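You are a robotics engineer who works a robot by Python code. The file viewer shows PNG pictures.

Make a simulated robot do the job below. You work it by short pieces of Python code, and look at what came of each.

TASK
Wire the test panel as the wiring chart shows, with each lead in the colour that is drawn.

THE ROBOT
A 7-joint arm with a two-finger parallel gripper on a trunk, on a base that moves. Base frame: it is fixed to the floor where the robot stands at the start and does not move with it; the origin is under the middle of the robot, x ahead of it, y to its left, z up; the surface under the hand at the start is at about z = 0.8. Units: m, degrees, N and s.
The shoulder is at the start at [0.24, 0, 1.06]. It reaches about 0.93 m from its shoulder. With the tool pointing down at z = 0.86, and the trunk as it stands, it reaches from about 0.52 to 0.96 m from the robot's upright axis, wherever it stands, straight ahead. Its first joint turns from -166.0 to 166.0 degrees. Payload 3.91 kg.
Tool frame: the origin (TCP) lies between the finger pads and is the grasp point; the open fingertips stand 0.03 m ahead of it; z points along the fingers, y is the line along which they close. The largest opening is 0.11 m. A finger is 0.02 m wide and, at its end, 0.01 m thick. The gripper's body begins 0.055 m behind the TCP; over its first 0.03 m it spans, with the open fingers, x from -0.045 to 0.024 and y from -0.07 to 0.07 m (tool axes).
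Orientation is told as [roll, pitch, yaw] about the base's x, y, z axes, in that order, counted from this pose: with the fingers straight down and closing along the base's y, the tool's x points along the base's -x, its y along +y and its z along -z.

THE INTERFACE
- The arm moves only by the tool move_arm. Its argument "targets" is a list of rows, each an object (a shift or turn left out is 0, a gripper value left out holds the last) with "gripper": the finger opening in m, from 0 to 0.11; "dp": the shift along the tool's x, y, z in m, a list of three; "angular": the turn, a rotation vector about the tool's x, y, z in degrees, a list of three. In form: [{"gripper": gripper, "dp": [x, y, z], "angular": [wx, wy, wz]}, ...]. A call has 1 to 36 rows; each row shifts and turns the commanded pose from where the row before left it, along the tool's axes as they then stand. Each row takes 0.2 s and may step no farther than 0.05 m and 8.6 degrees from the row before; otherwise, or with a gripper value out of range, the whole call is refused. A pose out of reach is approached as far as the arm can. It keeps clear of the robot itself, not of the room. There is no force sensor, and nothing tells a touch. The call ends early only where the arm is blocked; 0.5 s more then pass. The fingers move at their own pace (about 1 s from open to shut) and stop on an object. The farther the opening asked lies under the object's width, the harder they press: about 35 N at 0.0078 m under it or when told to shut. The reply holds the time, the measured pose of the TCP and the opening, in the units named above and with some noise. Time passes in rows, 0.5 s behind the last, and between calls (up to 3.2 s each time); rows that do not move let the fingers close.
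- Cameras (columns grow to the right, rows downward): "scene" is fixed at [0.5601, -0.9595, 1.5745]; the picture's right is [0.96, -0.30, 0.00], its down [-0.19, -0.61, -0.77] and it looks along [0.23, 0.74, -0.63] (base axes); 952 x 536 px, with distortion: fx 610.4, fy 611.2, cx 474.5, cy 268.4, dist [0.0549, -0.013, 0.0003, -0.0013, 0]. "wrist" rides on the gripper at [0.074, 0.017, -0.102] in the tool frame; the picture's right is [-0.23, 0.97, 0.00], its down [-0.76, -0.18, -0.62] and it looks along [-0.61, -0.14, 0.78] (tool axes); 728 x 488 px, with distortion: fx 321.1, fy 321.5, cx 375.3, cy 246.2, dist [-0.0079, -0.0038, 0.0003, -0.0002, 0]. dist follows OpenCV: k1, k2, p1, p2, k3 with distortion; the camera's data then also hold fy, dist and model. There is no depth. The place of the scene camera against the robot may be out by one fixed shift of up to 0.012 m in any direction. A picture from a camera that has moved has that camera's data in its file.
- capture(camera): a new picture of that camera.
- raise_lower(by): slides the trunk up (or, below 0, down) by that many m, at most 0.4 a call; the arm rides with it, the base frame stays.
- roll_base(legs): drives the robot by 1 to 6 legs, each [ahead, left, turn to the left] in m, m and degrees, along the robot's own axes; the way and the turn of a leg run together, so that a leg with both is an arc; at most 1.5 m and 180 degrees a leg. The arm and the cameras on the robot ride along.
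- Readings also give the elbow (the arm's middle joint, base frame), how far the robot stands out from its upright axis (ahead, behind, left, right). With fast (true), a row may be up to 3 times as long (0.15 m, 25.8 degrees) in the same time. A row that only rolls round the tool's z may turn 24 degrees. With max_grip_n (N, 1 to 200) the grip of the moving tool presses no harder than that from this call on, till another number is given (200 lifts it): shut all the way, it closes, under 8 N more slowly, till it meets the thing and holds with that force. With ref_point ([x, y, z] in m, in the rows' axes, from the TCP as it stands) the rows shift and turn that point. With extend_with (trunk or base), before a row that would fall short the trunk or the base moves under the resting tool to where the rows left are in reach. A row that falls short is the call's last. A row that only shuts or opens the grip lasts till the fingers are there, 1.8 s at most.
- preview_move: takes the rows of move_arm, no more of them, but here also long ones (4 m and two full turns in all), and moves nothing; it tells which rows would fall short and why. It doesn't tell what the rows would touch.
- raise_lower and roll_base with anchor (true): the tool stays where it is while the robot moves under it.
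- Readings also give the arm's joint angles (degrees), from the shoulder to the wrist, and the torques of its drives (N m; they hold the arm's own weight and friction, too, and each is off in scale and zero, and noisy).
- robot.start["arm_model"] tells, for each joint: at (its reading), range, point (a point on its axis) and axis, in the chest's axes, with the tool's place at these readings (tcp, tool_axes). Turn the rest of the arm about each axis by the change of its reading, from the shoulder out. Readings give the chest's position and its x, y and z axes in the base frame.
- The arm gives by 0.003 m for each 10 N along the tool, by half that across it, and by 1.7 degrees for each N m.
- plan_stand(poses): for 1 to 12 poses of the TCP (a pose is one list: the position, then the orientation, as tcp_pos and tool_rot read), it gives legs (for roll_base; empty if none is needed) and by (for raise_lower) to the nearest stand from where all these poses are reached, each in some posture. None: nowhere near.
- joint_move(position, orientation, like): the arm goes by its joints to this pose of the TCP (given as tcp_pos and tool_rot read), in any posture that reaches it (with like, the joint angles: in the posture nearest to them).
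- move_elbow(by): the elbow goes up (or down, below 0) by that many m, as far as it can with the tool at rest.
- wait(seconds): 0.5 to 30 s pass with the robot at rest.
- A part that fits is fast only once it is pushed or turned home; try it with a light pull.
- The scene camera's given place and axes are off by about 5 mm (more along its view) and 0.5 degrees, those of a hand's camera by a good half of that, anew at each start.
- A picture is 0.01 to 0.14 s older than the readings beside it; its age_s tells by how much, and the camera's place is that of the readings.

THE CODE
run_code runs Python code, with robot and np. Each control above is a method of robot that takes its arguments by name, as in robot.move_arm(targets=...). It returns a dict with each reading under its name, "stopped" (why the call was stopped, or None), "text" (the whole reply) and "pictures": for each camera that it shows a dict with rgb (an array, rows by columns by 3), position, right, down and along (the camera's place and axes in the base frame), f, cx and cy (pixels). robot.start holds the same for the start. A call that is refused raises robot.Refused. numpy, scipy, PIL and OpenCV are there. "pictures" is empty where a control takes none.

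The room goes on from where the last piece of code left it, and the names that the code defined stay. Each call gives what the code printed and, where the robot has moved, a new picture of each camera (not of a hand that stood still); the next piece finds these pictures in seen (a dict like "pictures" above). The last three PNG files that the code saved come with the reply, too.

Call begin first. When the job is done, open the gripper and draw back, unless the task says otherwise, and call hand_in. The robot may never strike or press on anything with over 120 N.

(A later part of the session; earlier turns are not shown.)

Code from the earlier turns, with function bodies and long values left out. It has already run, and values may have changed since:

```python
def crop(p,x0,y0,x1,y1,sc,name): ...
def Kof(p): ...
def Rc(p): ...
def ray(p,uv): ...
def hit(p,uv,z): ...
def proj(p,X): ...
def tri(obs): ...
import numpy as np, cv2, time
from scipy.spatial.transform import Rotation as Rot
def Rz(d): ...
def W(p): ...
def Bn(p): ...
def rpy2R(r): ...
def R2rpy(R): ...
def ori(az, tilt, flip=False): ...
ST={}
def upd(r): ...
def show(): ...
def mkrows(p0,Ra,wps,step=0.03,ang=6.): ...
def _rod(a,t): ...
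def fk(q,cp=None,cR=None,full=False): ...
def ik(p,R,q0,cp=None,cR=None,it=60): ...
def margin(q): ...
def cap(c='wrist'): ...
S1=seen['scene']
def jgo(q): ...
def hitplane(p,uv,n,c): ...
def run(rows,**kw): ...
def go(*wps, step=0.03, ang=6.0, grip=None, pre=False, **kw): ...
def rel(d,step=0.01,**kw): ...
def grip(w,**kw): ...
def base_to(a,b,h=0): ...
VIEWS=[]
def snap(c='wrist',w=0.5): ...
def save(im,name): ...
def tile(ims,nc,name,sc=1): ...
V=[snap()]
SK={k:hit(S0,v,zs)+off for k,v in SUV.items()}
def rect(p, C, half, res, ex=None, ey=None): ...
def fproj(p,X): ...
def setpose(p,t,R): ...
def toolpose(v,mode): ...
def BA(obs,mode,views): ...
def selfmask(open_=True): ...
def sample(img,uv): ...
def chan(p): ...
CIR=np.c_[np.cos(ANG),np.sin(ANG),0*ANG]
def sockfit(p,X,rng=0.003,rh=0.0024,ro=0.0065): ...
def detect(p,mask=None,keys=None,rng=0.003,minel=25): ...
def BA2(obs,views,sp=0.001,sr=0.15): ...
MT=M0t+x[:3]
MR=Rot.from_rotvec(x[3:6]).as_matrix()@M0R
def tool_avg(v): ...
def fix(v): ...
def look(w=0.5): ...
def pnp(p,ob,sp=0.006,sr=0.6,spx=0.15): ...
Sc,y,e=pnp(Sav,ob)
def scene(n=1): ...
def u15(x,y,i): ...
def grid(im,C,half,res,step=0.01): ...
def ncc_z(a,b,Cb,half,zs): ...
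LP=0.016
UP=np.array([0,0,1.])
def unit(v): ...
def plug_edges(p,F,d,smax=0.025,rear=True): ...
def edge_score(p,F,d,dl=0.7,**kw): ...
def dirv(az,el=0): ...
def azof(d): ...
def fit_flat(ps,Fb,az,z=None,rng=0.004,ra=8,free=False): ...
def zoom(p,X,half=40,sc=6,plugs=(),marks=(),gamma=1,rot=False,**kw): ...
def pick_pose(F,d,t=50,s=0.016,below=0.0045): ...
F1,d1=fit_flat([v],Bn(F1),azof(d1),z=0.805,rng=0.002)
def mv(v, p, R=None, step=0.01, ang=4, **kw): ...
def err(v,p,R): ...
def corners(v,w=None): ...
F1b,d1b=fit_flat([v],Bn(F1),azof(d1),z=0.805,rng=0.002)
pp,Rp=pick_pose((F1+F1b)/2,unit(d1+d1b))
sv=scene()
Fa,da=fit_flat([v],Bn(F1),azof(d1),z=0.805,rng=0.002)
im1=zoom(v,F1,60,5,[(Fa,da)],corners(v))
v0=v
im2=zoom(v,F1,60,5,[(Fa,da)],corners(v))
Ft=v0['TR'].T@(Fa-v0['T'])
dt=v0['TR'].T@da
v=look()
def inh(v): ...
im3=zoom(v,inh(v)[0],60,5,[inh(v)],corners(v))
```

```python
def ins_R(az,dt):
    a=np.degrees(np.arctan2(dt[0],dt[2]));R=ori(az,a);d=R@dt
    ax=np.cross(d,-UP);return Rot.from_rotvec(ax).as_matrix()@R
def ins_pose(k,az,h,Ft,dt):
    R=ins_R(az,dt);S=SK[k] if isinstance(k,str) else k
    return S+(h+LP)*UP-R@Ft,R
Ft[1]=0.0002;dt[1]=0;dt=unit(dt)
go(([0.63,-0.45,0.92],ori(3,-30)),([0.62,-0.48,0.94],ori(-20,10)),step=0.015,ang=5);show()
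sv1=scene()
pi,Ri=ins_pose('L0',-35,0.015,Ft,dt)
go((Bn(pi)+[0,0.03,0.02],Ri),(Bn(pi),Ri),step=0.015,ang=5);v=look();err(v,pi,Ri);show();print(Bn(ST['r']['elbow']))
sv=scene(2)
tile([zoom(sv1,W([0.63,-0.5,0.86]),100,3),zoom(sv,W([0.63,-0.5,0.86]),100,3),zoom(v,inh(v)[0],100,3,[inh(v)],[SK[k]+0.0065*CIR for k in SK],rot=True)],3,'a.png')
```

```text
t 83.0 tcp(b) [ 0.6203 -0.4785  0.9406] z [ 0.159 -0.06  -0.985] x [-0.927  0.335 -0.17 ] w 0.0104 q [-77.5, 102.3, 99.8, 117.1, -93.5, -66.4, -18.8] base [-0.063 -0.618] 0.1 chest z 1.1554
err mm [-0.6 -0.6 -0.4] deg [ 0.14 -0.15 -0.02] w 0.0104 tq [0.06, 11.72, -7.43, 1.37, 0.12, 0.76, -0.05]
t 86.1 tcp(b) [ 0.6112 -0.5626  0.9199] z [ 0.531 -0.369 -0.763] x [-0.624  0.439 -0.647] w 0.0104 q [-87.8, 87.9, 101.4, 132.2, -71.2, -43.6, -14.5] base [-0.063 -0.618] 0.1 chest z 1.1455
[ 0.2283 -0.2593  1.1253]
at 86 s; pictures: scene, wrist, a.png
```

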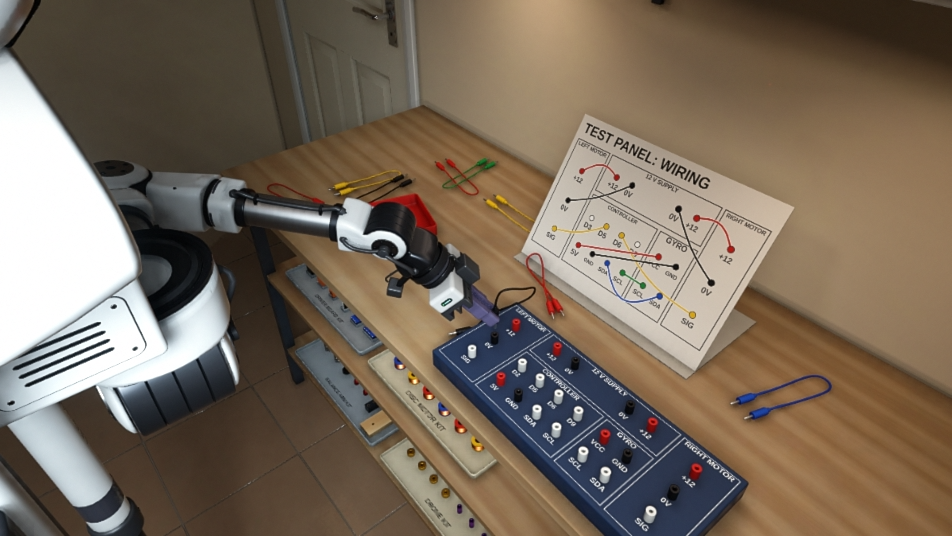

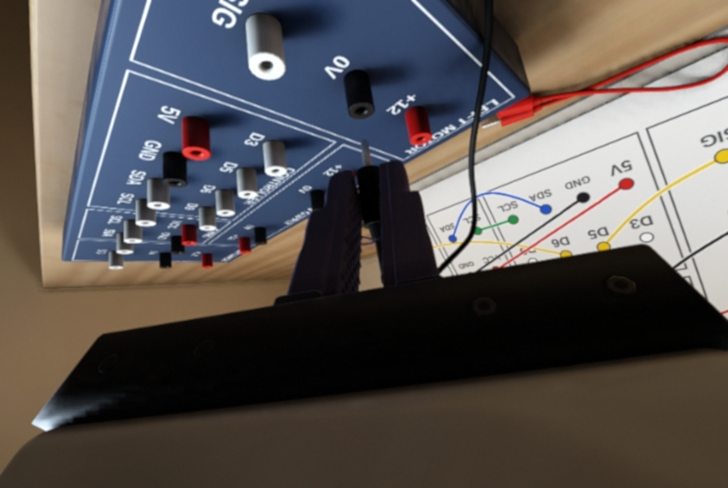

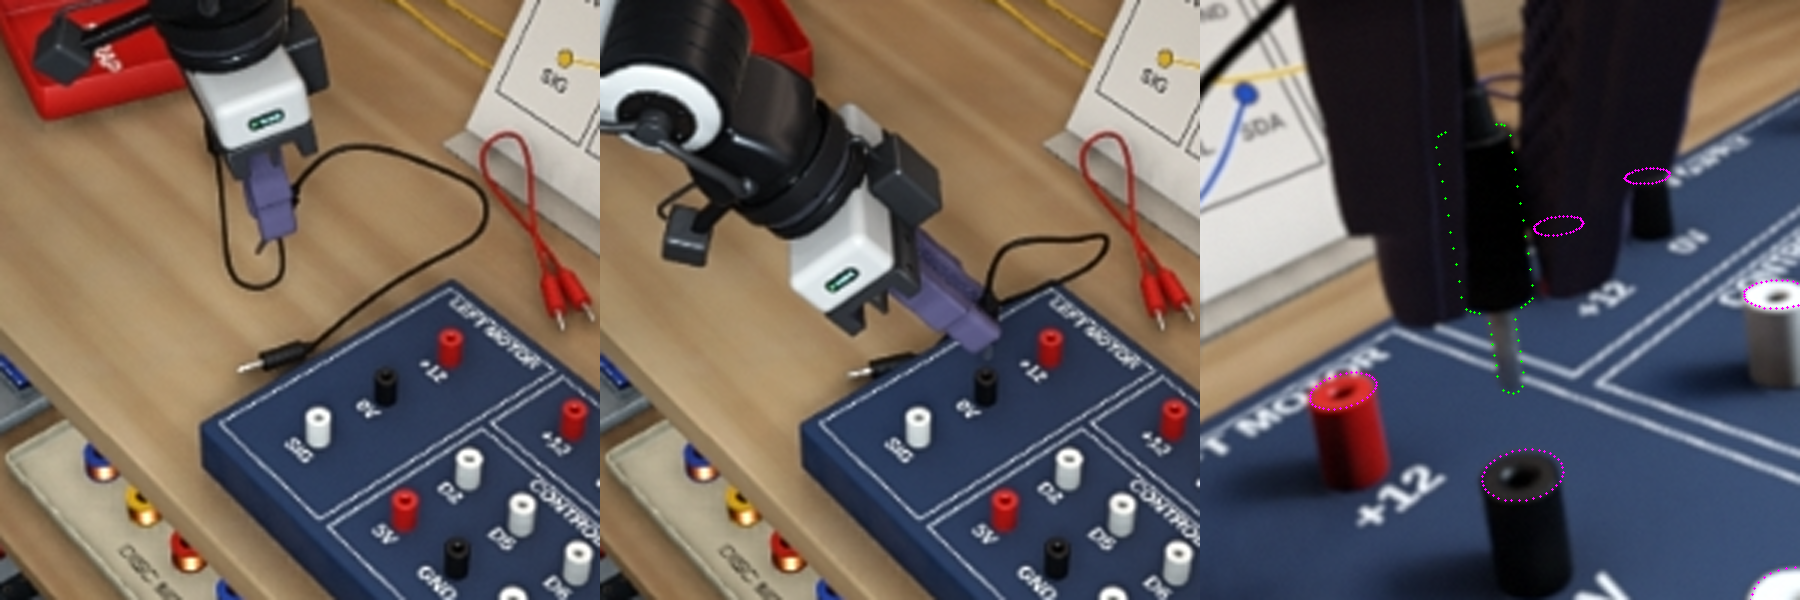

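```python
def smask(w):
    m=selfmask(False)
    c=setpose(V[0],MT,MR)
    for sg in (1,-1):
        P=np.array([[x,sg*(w/2+y),z] for x in (-0.011,0.011) for y,z in ((-0.001,0.031),(0.011,0.031),(0.016,0.01),(0.02,-0.05),(-0.001,-0.05))])
        cv2.fillConvexPoly(m,cv2.convexHull(fproj(c,P).astype(np.int32)),1)
    return m
USED={}
def reg(v,keys=None,minel=14,verbose=True):
    keys=[k for k in (keys or SK) if k not in USED]
    m=smask(max(v['r']['width'],0.0))
    ob=detect(v,m,keys,rng=0.002,minel=minel)
    # drop sockets hidden behind others' tops is left to the robust loss
    if not ob: print('no sockets');return v
    c,y,e=pnp(v,ob,sp=0.0006,sr=0.08,spx=0.25)
    c['TR']=Rc(c)@MR.T;c['T']=c['position']-c['TR']@MT
    if verbose: print('reg',list(ob),'dT',(Bn(c['T']-v['T'])*1000).round(1),'rms %.2f'%e)
    return c
def tiperr(v,k):
    F,d=inh(v);e=Bn(F+LP*d-SK[k])*1000;print('tip-socket mm',e.round(2),'lean',np.degrees(Bn(d)[:2]).round(2),'tq',v['r']['joint torques']);return e
def vis(v,k,sv=None):
    ims=[zoom(v,SK[k]+0.008*UP,50,6,[inh(v)],[SK[k]+0.0065*CIR],rot=True,gamma=0.6,smax=0.01,rear=False),zoom(v,SK[k]+0.008*UP,50,6,rot=True,gamma=0.6)]
    if sv is not None: ims.append(zoom(sv,SK[k]+0.008*UP,25,12,[inh(v)],[SK[k]+0.0065*CIR],gamma=0.6,smax=0.01,rear=False))
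    return ims
v=reg(v);e=tiperr(v,'L0')
for h in (6,3,3,3):
    dlt=(np.array([0,0,h])-e)/1000;print('cmd',dlt*1000);rel(dlt,step=0.004);v=reg(look());e=tiperr(v,'L0')
sv=scene(3);tile(vis(v,'L0',sv),3,'a.png')
```

```text
reg ['L12', 'L0', 'LSIG', 'D3', 'D5', 'D6', 'D9', 'V5', 'GND', 'SDA', 'SCL', 'VCC', 'gSCL', 'gSDA'] dT [ 0.1 -0.4  0.4] rms 0.14
tip-socket mm [-0.38 -0.86 15.01] lean [0.2  0.11] tq [0.06, 11.72, -7.43, 1.37, 0.12, 0.76, -0.05]
cmd [ 0.379   0.8574 -9.0141]
reg ['L0', 'LSIG', 'D3', 'D5', 'D6', 'D9', 'V5', 'GND', 'SDA', 'SCL', 'gSCL'] dT [ 0.2 -0.1  0.1] rms 0.19
tip-socket mm [-0.01  1.04  4.95] lean [0.15 0.09] tq [-0.47, 11.81, -7.45, 1.83, 0.14, 0.73, -0.03]
cmd [ 0.0093 -1.0442 -1.9523]
reg ['L12', 'L0', 'LSIG', 'D3', 'D5', 'D6', 'D9', 'V5', 'GND', 'SDA', 'SCL'] dT [0.4 0.3 0.4] rms 0.16
tip-socket mm [ 0.17 -0.27  2.97] lean [0.22 0.1 ] tq [-0.23, 11.54, -7.68, 1.87, 0.15, 0.73, -0.07]
cmd [-0.1707  0.2652  0.0283]
reg ['L12', 'L0', 'LSIG', 'D3', 'D5', 'D6', 'D9', 'V5', 'GND', 'SDA', 'SCL'] dT [0.3 0.3 0.4] rms 0.17
tip-socket mm [ 0.13 -0.22  3.01] lean [0.22 0.11] tq [-0.06, 11.56, -7.43, 1.77, 0.17, 0.74, -0.12]
cmd [-0.1305  0.2234 -0.0139]
reg ['L0', 'LSIG', 'D3', 'D5', 'D6', 'D9', 'V5', 'GND', 'SDA', 'SCL'] dT [ 0.5 -0.4  0.2] rms 0.18
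tip-socket mm [0.81 0.5  2.89] lean [0.16 0.1 ] tq [-0.09, 11.57, -7.63, 1.81, 0.17, 0.75, -0.07]
at 90 s; pictures: scene, wrist, a.png
```

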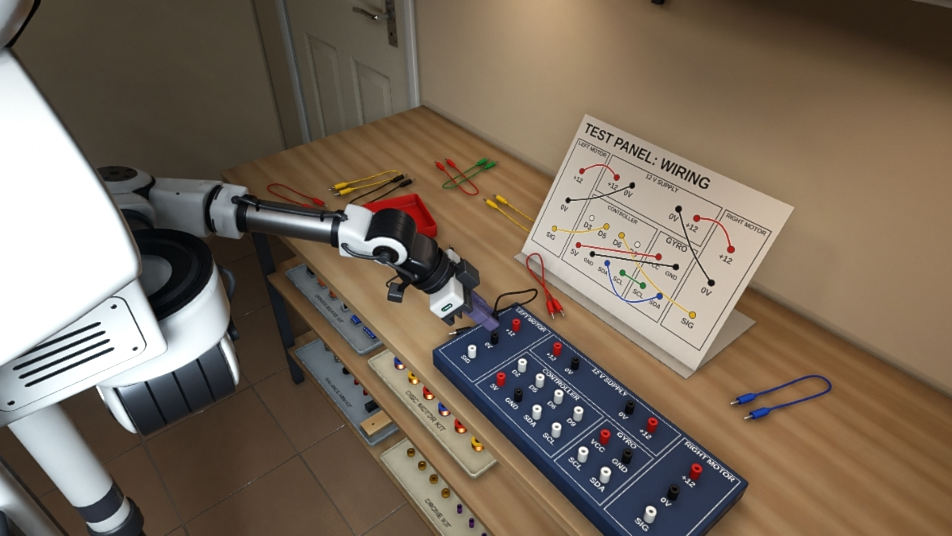

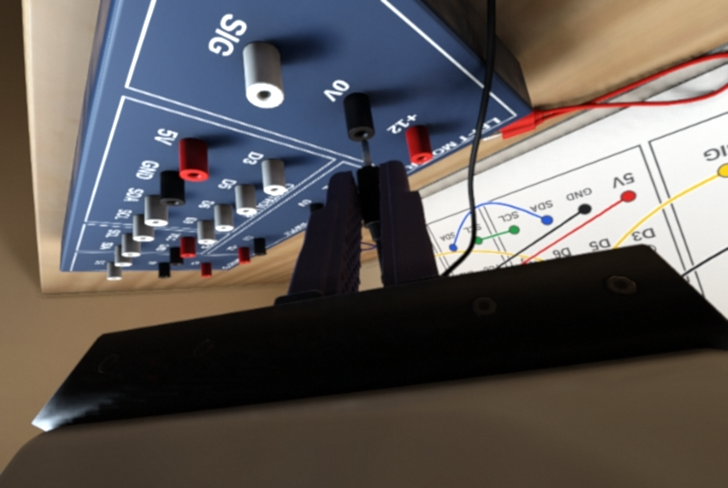

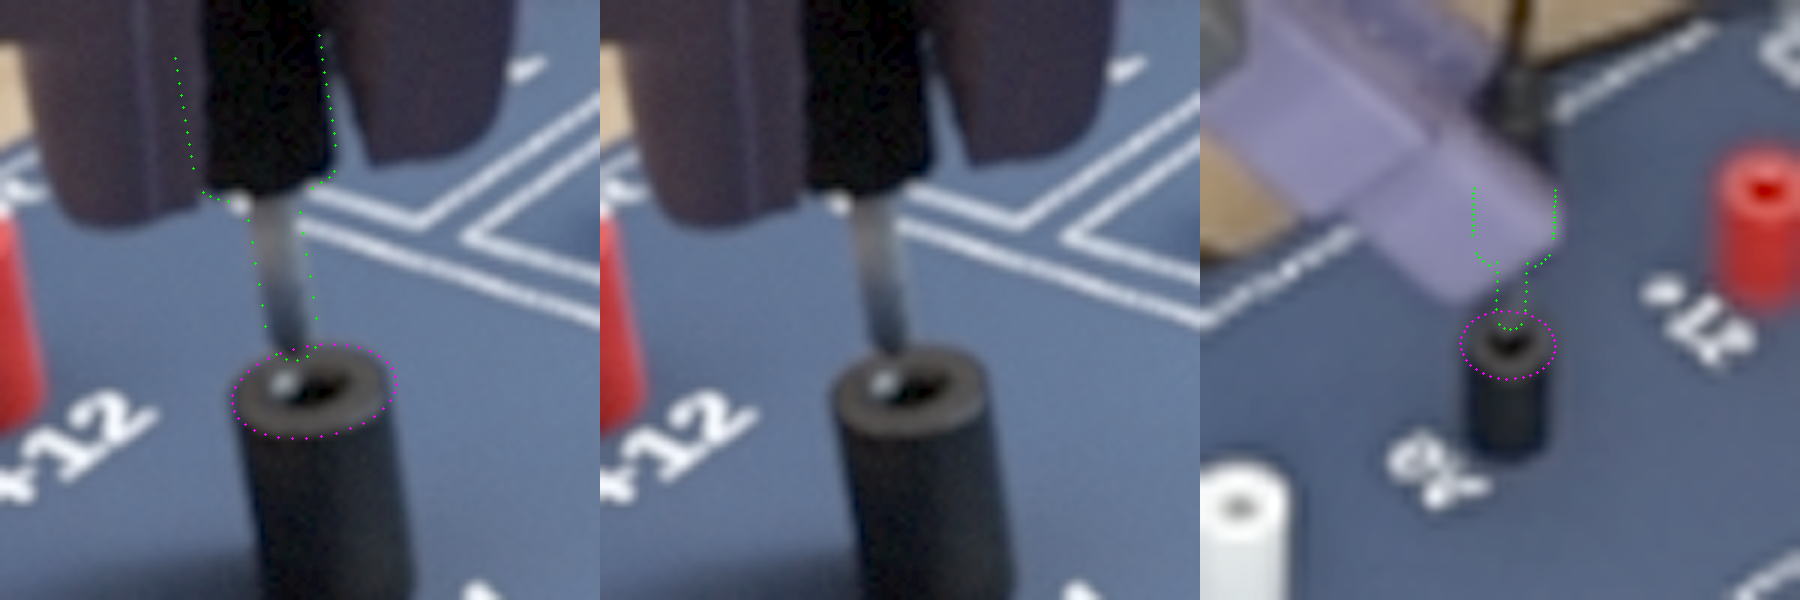

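```python
ims=[]
for h in (0.5,-4):
    dlt=(np.array([0,0,h])-e)/1000;print('cmd',dlt*1000);rel(dlt,step=0.002);v=reg(look());e=tiperr(v,'L0');ims.append(vis(v,'L0')[0])
sv=scene(2);tile(ims+vis(v,'L0',sv)[2:],3,'a.png')
```

```text
cmd [-0.8148 -0.5026 -2.3888]
reg ['L0', 'LSIG', 'D3', 'D5', 'D6', 'D9', 'V5', 'GND', 'SDA', 'SCL'] dT [-0.2 -0.4  0.4] rms 0.15
tip-socket mm [-0.77  0.14  0.48] lean [0.19 0.1 ] tq [-0.09, 11.62, -7.5, 2.15, 0.15, 0.75, -0.09]
cmd [ 0.7708 -0.1439 -4.4809]
reg ['L0', 'LSIG', 'D3', 'D5', 'D6', 'D9', 'V5', 'GND', 'SDA', 'SCL'] dT [ 0.3 -0.3 -0.4] rms 0.57
tip-socket mm [ 0.27 -0.04 -3.23] lean [0.22 0.24] tq [0.92, 11.1, -7.35, 2.86, -0.06, 0.94, -0.1]
at 93 s; pictures: scene, wrist, a.png
```

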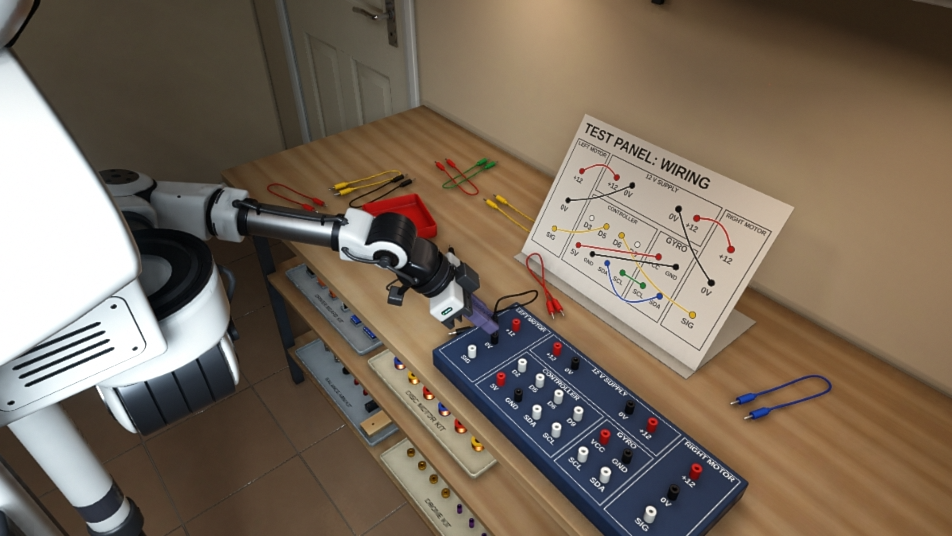

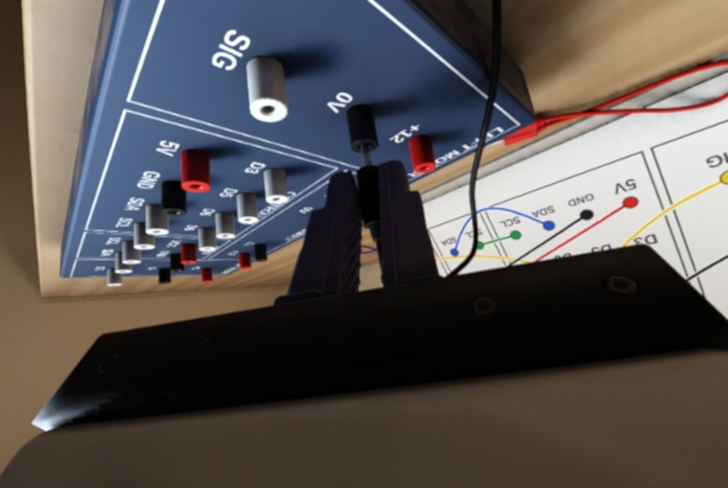

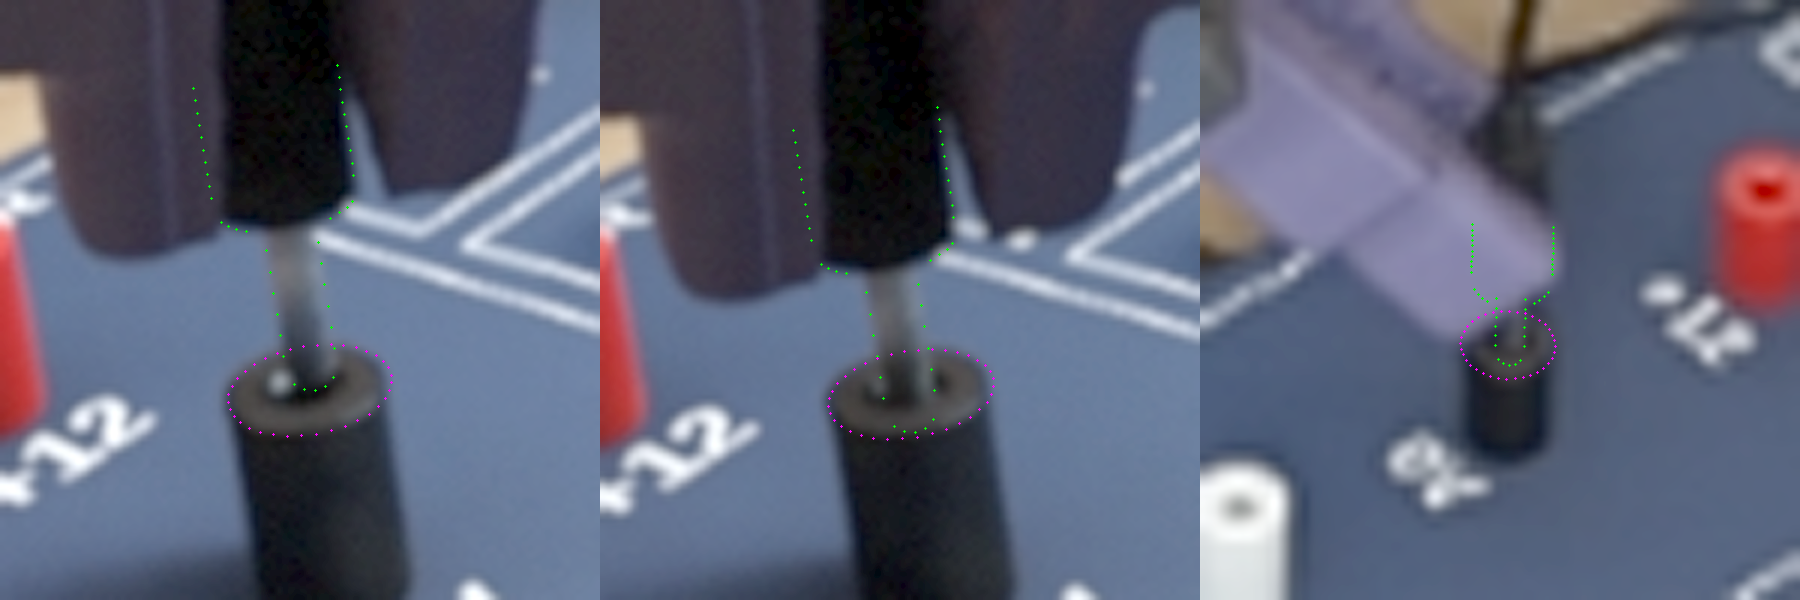

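```python
def tq(n=3):
    return np.mean([upd(robot.wait(seconds=0.5))['joint torques'] for i in range(n)],0)
SIG=np.array([.15,.2,.15,.15,.02,.02,.02])
def force(t,t0,Pt=np.array([0.01,0,0.045])):
    p,R,pts,axs=fk(ST['q'],full=True);J=np.cross(axs,p+R@Pt-pts)
    return Bn(np.linalg.lstsq(J/SIG[:,None],-(np.array(t)-t0)/SIG,rcond=None)[0])
t0=np.mean([w['r']['joint torques'] for w in VIEWS[-5:-1]],0)
print(force(tq(),t0))
ims=[]
for dz in (4,4,3):
    rel([0,0,-dz/1000],step=0.002);v=reg(look(),verbose=False);e=tiperr(v,'L0');f=force(tq(2),t0);print('F',f.round(1));ims.append(vis(v,'L0')[0])
    if np.linalg.norm(f)>20: break
tile(ims,3,'a.png')
```

```text
[-0.1698  2.1466  0.5929]
tip-socket mm [ 0.33 -0.1  -7.02] lean [0.47 0.23] tq [1.2, 10.62, -6.0, 3.3, -0.42, 0.61, -0.13]
F [1.4 2.7 2.5]
tip-socket mm [ 0.25  0.19 -9.63] lean [0.56 0.18] tq [1.51, 10.57, -5.04, 3.49, -0.56, 0.42, -0.12]
F [1.2 3.1 4.4]
tip-socket mm [  0.26   0.22 -10.92] lean [0.81 0.07] tq [1.18, 9.96, -3.61, 3.09, -0.59, -0.15, -0.13]
F [1.4 3.  8.2]
at 101 s; pictures: scene, wrist, a.png
```

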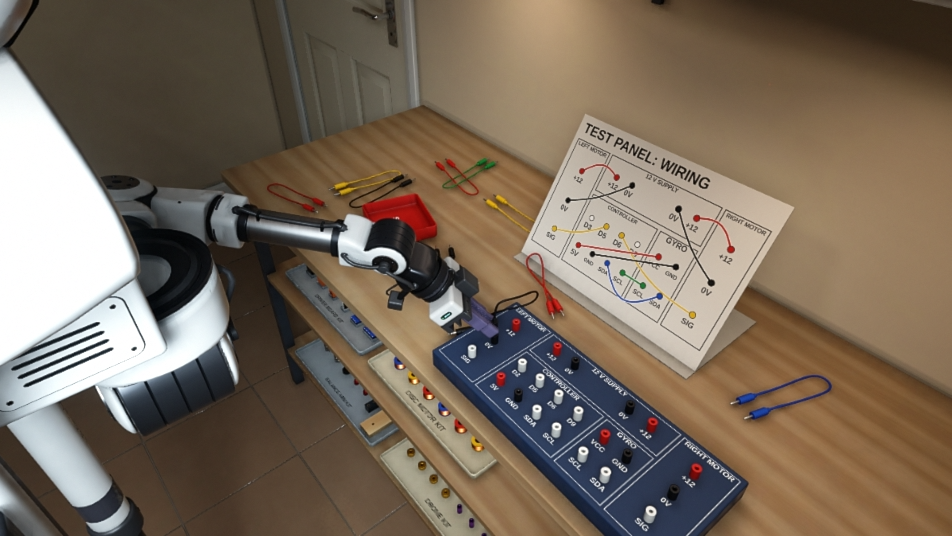

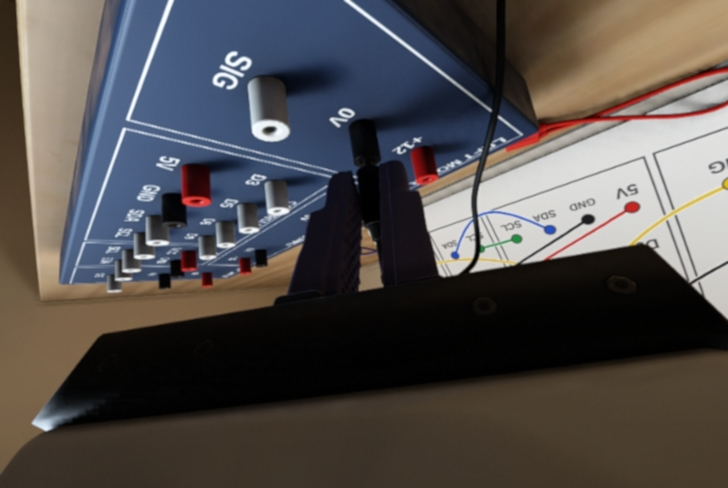

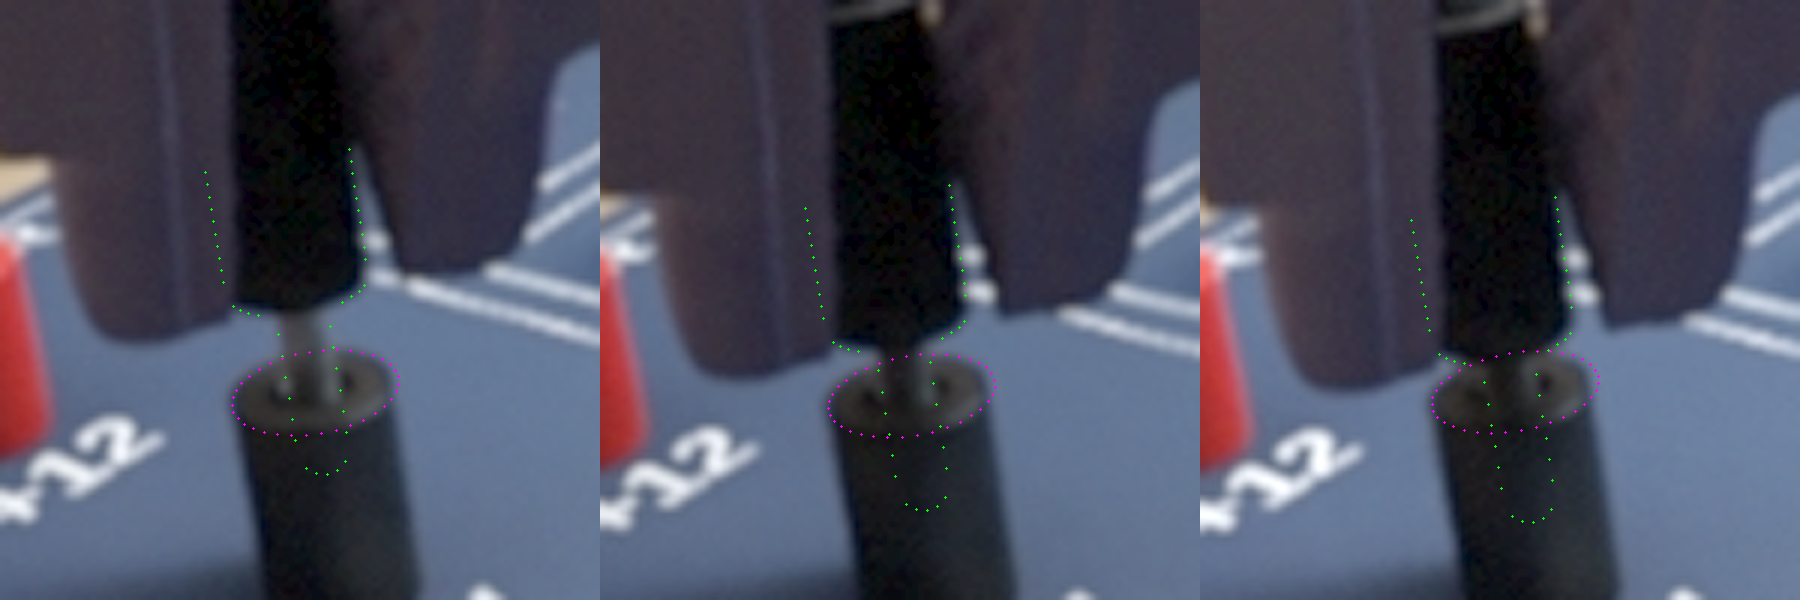

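```python
ims=[]
for i in range(6):
    rel([f[0]*0.00012,f[1]*0.00012,-0.0025],step=0.002);v=reg(look(),verbose=False);e=tiperr(v,'L0');f=force(tq(2),t0);print('F',f.round(1));ims.append(vis(v,'L0')[0])
    if np.linalg.norm(f)>19 or e[2]<-17: break
tile(ims,3,'a.png')
```

```text
tip-socket mm [  0.18   0.38 -11.56] lean [0.98 0.05] tq [1.21, 9.95, -2.13, 2.55, -0.65, -0.54, -0.11]
F [ 1.2  2.8 10.6]
tip-socket mm [  0.33   0.39 -15.63] lean [0.62 0.1 ] tq [1.32, 10.01, -3.87, 2.15, -0.29, 0.01, -0.07]
F [-1.1  2.7  8.6]
tip-socket mm [  0.47   0.11 -15.99] lean [ 0.78 -0.22] tq [0.42, 10.23, -2.26, 0.79, -0.15, -0.91, -0.09]
F [-1.   0.8 12.3]
tip-socket mm [  0.39   0.45 -15.92] lean [ 1.23 -0.24] tq [0.58, 9.79, 0.85, 0.97, -0.59, -1.88, -0.05]
F [ 0.5  1.7 18.4]
tip-socket mm [  0.57   0.22 -16.02] lean [ 1.54 -0.55] tq [-0.49, 10.17, 2.65, -0.27, -0.49, -2.87, -0.03]
F [ 1.2 -0.3 22.1]
at 112 s; pictures: scene, wrist, a.png
```

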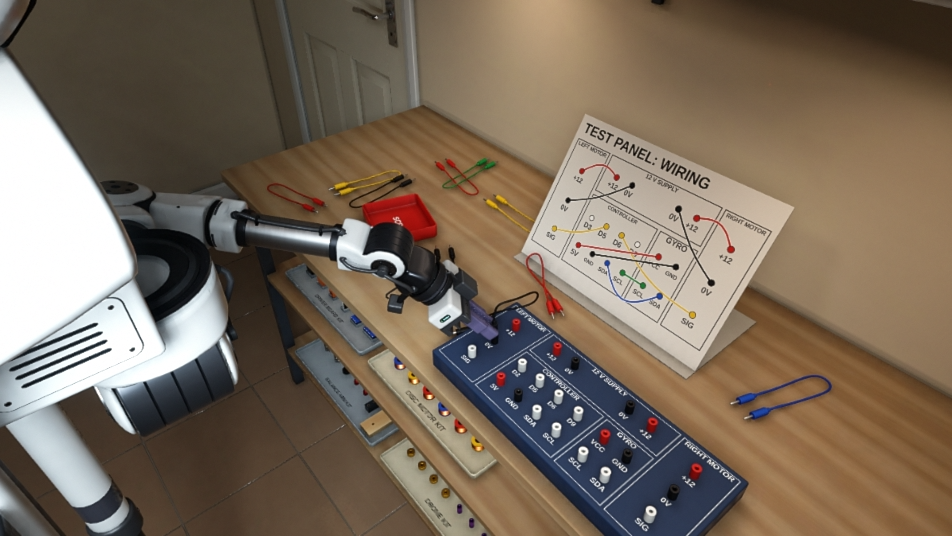

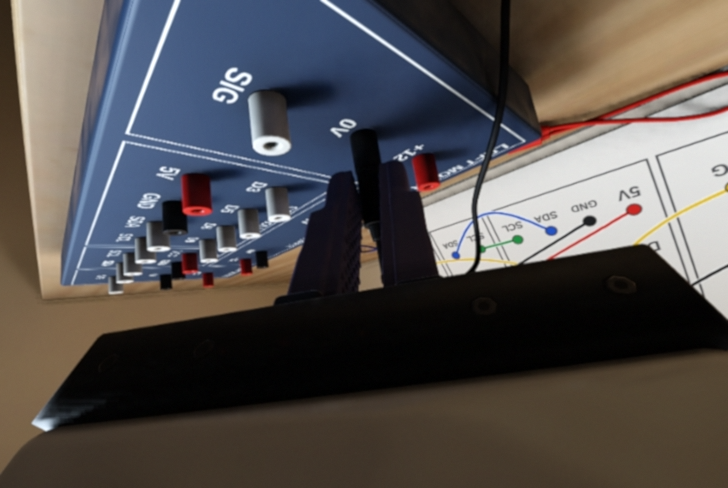

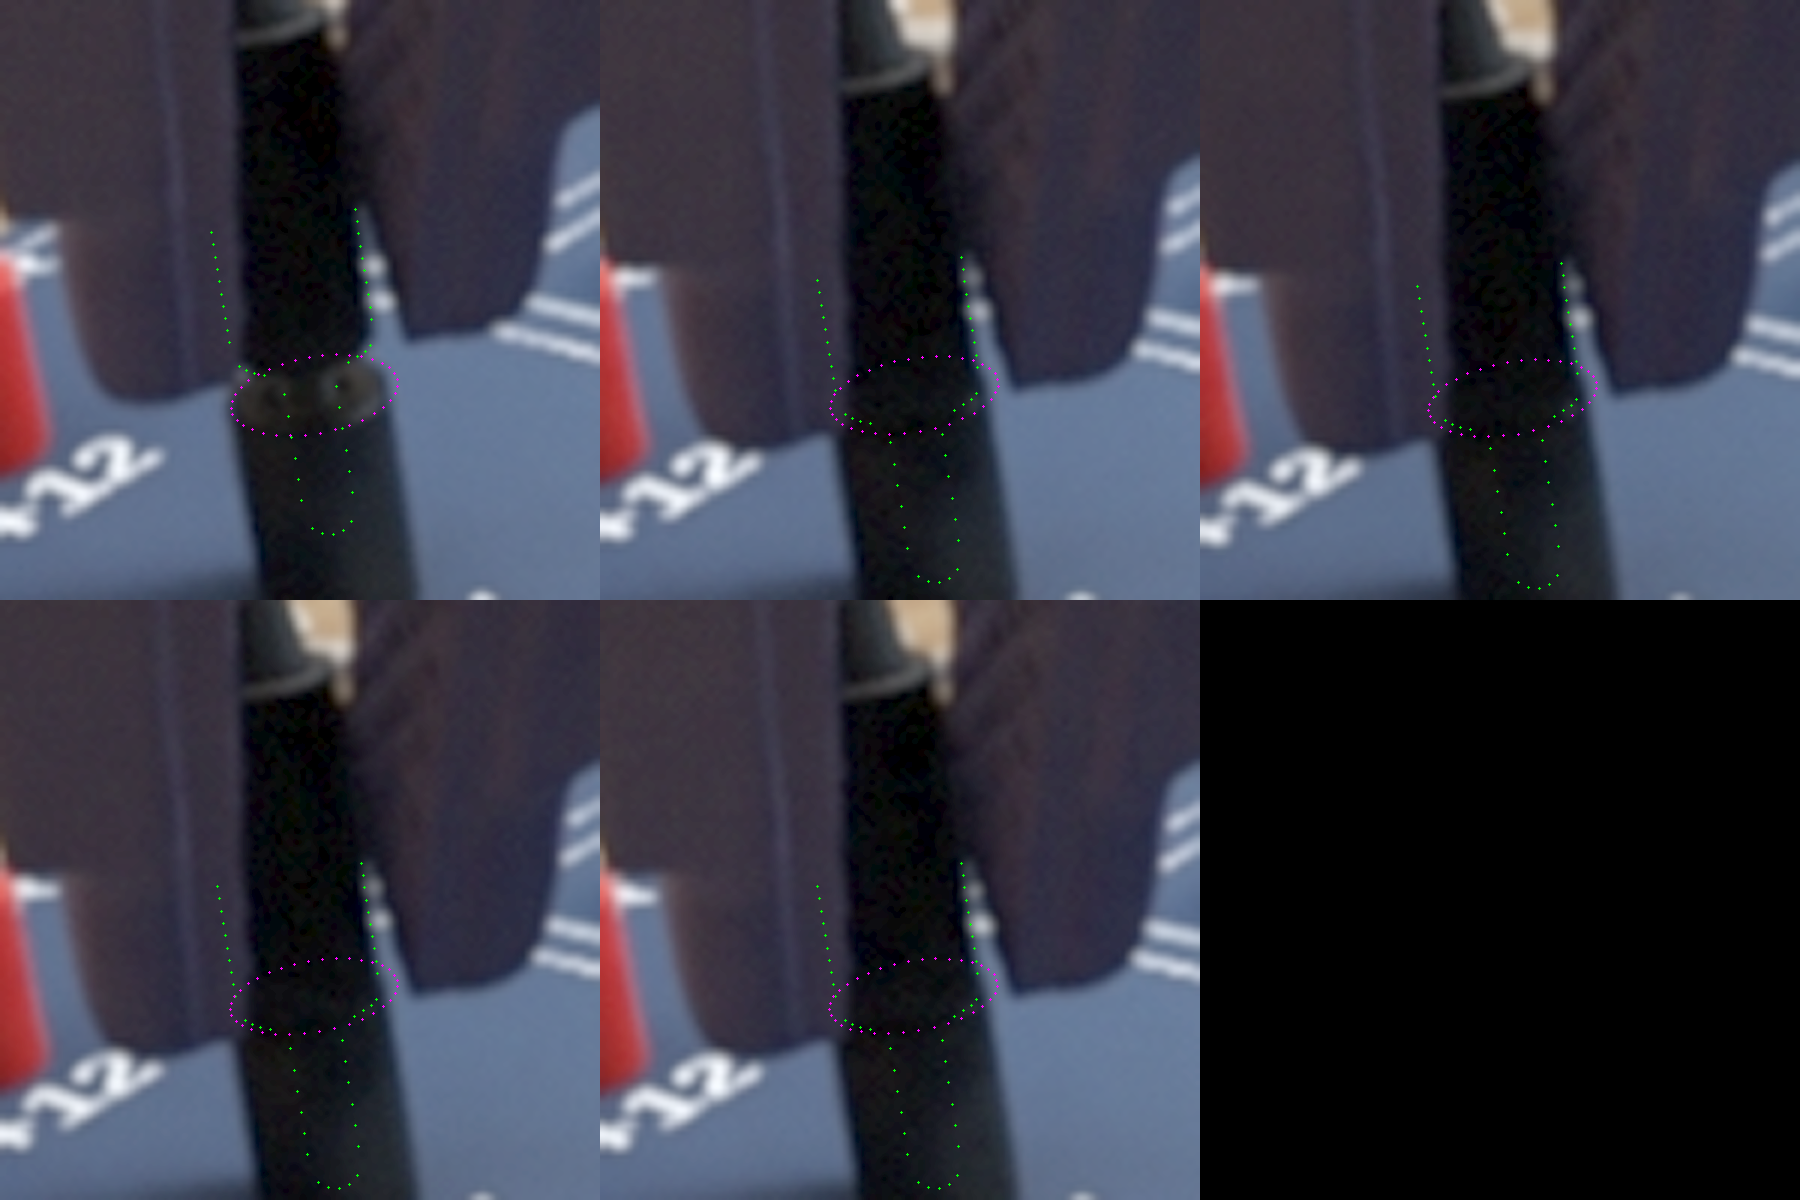

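```python
rel([0,0,0.010],step=0.004);f=force(tq(2),t0);print(f.round(1))
rel([0,0,(f[2]+2.5)*0.00048],step=0.004);v=reg(look(),verbose=False);e=tiperr(v,'L0');f=force(tq(2),t0);print(f.round(1))
rel([0,0,f[2]*0.00048]);grip(0.024);USED['L0']='black3'
def back(d,up=0,step=0.01): return rel(Bn(-ST['R'][:,2]*d)+[0,0,up],step=step)
back(0.05);rel([0,0,0.04],step=0.02);sv=scene()
go(([0.58,-0.47,0.97],ori(-10,0)),step=0.02,grip=0.06);v=look();show()
sv2=scene()
tile([zoom(sv,W([0.63,-0.55,0.86]),75,4),zoom(sv2,W([0.63,-0.55,0.86]),75,4)],2,'a.png')
Cc=W([0.65,-0.5,0.805]);save(grid(rect(v,Cc,0.15,0.0004),Cc,0.15,0.0004,0.02),'b.png')
```

```text
[-1.3 -1.7  2.5]
tip-socket mm [  0.32   0.4  -15.94] lean [-0.12 -0.01] tq [-1.12, 12.33, -8.91, 0.63, 0.75, 0.78, -0.01]
[-1.5 -2.6 -1.7]
t 121.7 tcp(b) [ 0.5815 -0.4707  0.9711] z [ 0.007  0.    -1.   ] x [-0.984  0.175 -0.007] w 0.0594 q [-78.7, 108.0, 97.5, 118.7, -102.4, -75.0, -27.1] base [-0.063 -0.618] 0.1 chest z 1.1538
at 122 s; pictures: scene, wrist, a.png, b.png
```

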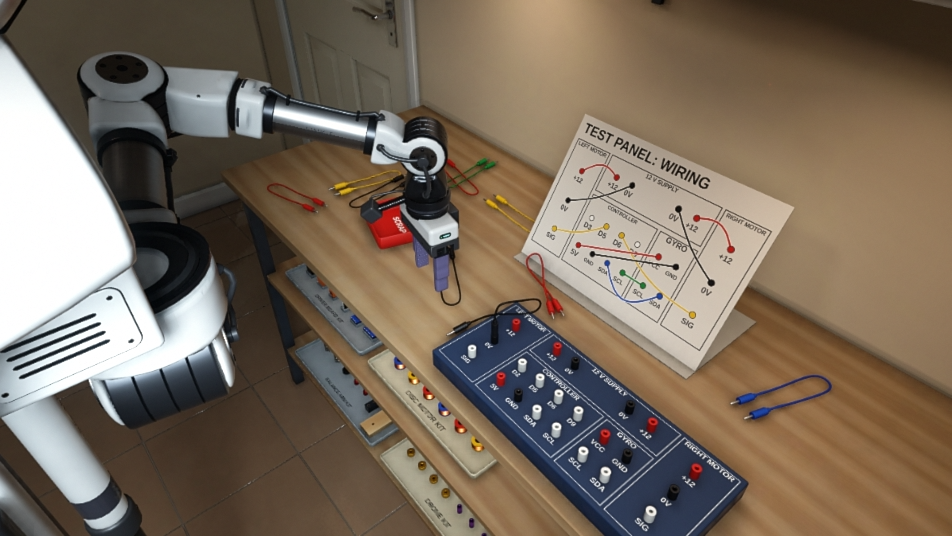

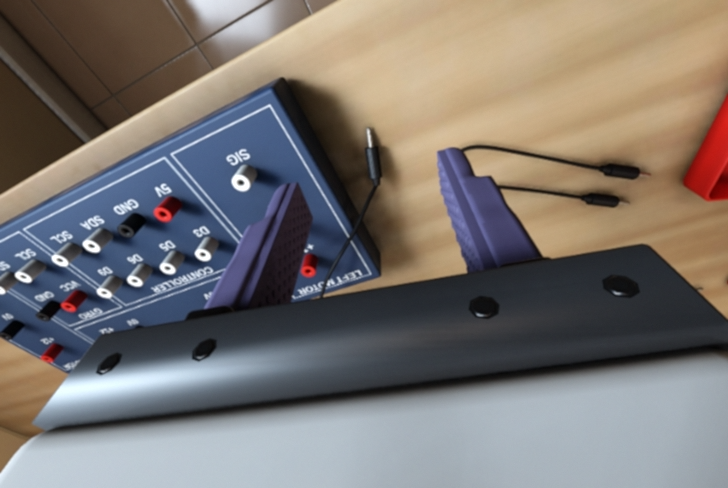

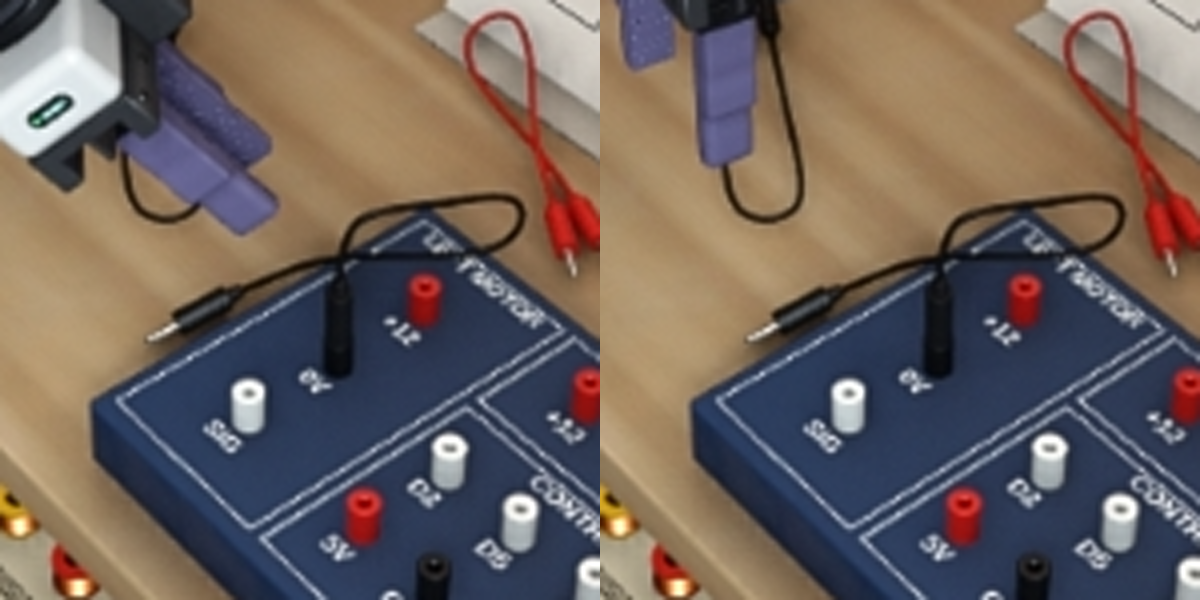

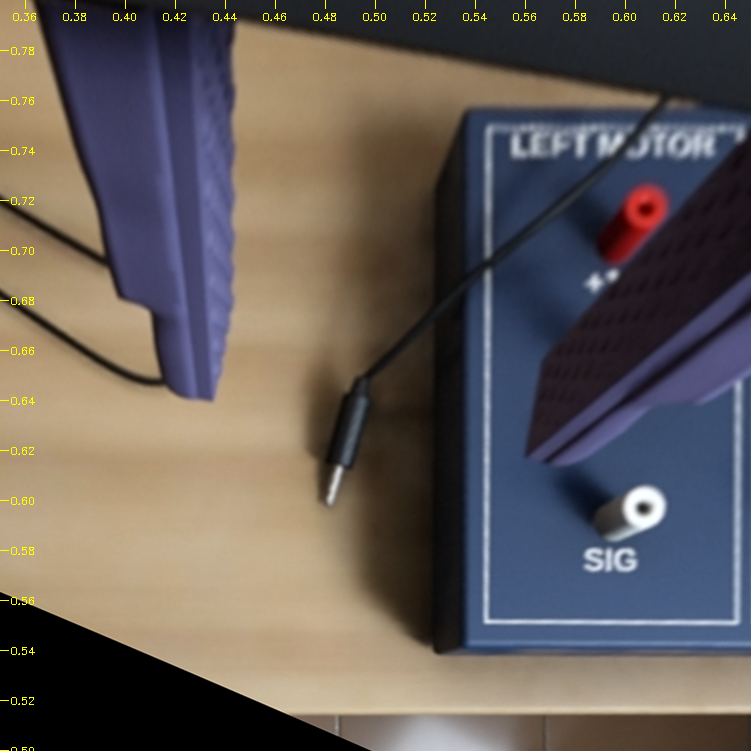

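```python
def boxpts(x0,x1,y0,y1,z0,z1,res=0.005):
    g=[np.linspace(a,b,max(2,int(np.ceil((b-a)/res))+1)) for a,b in ((x0,x1),(y0,y1),(z0,z1))]
    P=np.stack(np.meshgrid(*g,indexing='ij'),-1).reshape(-1,3)
    on=(np.isclose(P,[x0,y0,z0])|np.isclose(P,[x1,y1,z1]))
    return P[on.sum(1)>=1],P[on.sum(1)>=2]
HB=dict(rail=(-0.024,0.024,-0.07,0.07,-0.085,-0.055),body=(-0.025,0.025,-0.062,0.062,-0.125,-0.085),box=(-0.046,-0.02,-0.025,0.025,-0.13,-0.075),cam=(0.048,0.098,-0.005,0.04,-0.128,-0.082),brk=(0.02,0.075,-0.005,0.03,-0.15,-0.12),wrist=(-0.045,0.045,-0.045,0.045,-0.25,-0.125))
def drawhand(sv,T,R,half=110,sc=5):
    return zoom(sv,T+R@np.array([0,0,-0.08]),half,sc,marks=[T+boxpts(*b,res=0.003)[1]@R.T for b in HB.values()],gamma=0.7)
S1c={k:w for k,w in Sc.items() if k!='_ch'};S1c['rgb']=S1['rgb']
a=drawhand(S1c,W([0.1893,-0.5227,1.1933]),ori(0,0),150,4)
save(a,'a.png')
save(drawhand(sv2,v['T'],v['TR'],100,6),'b.png')
```

```text
at 122 s; pictures: a.png, b.png
```

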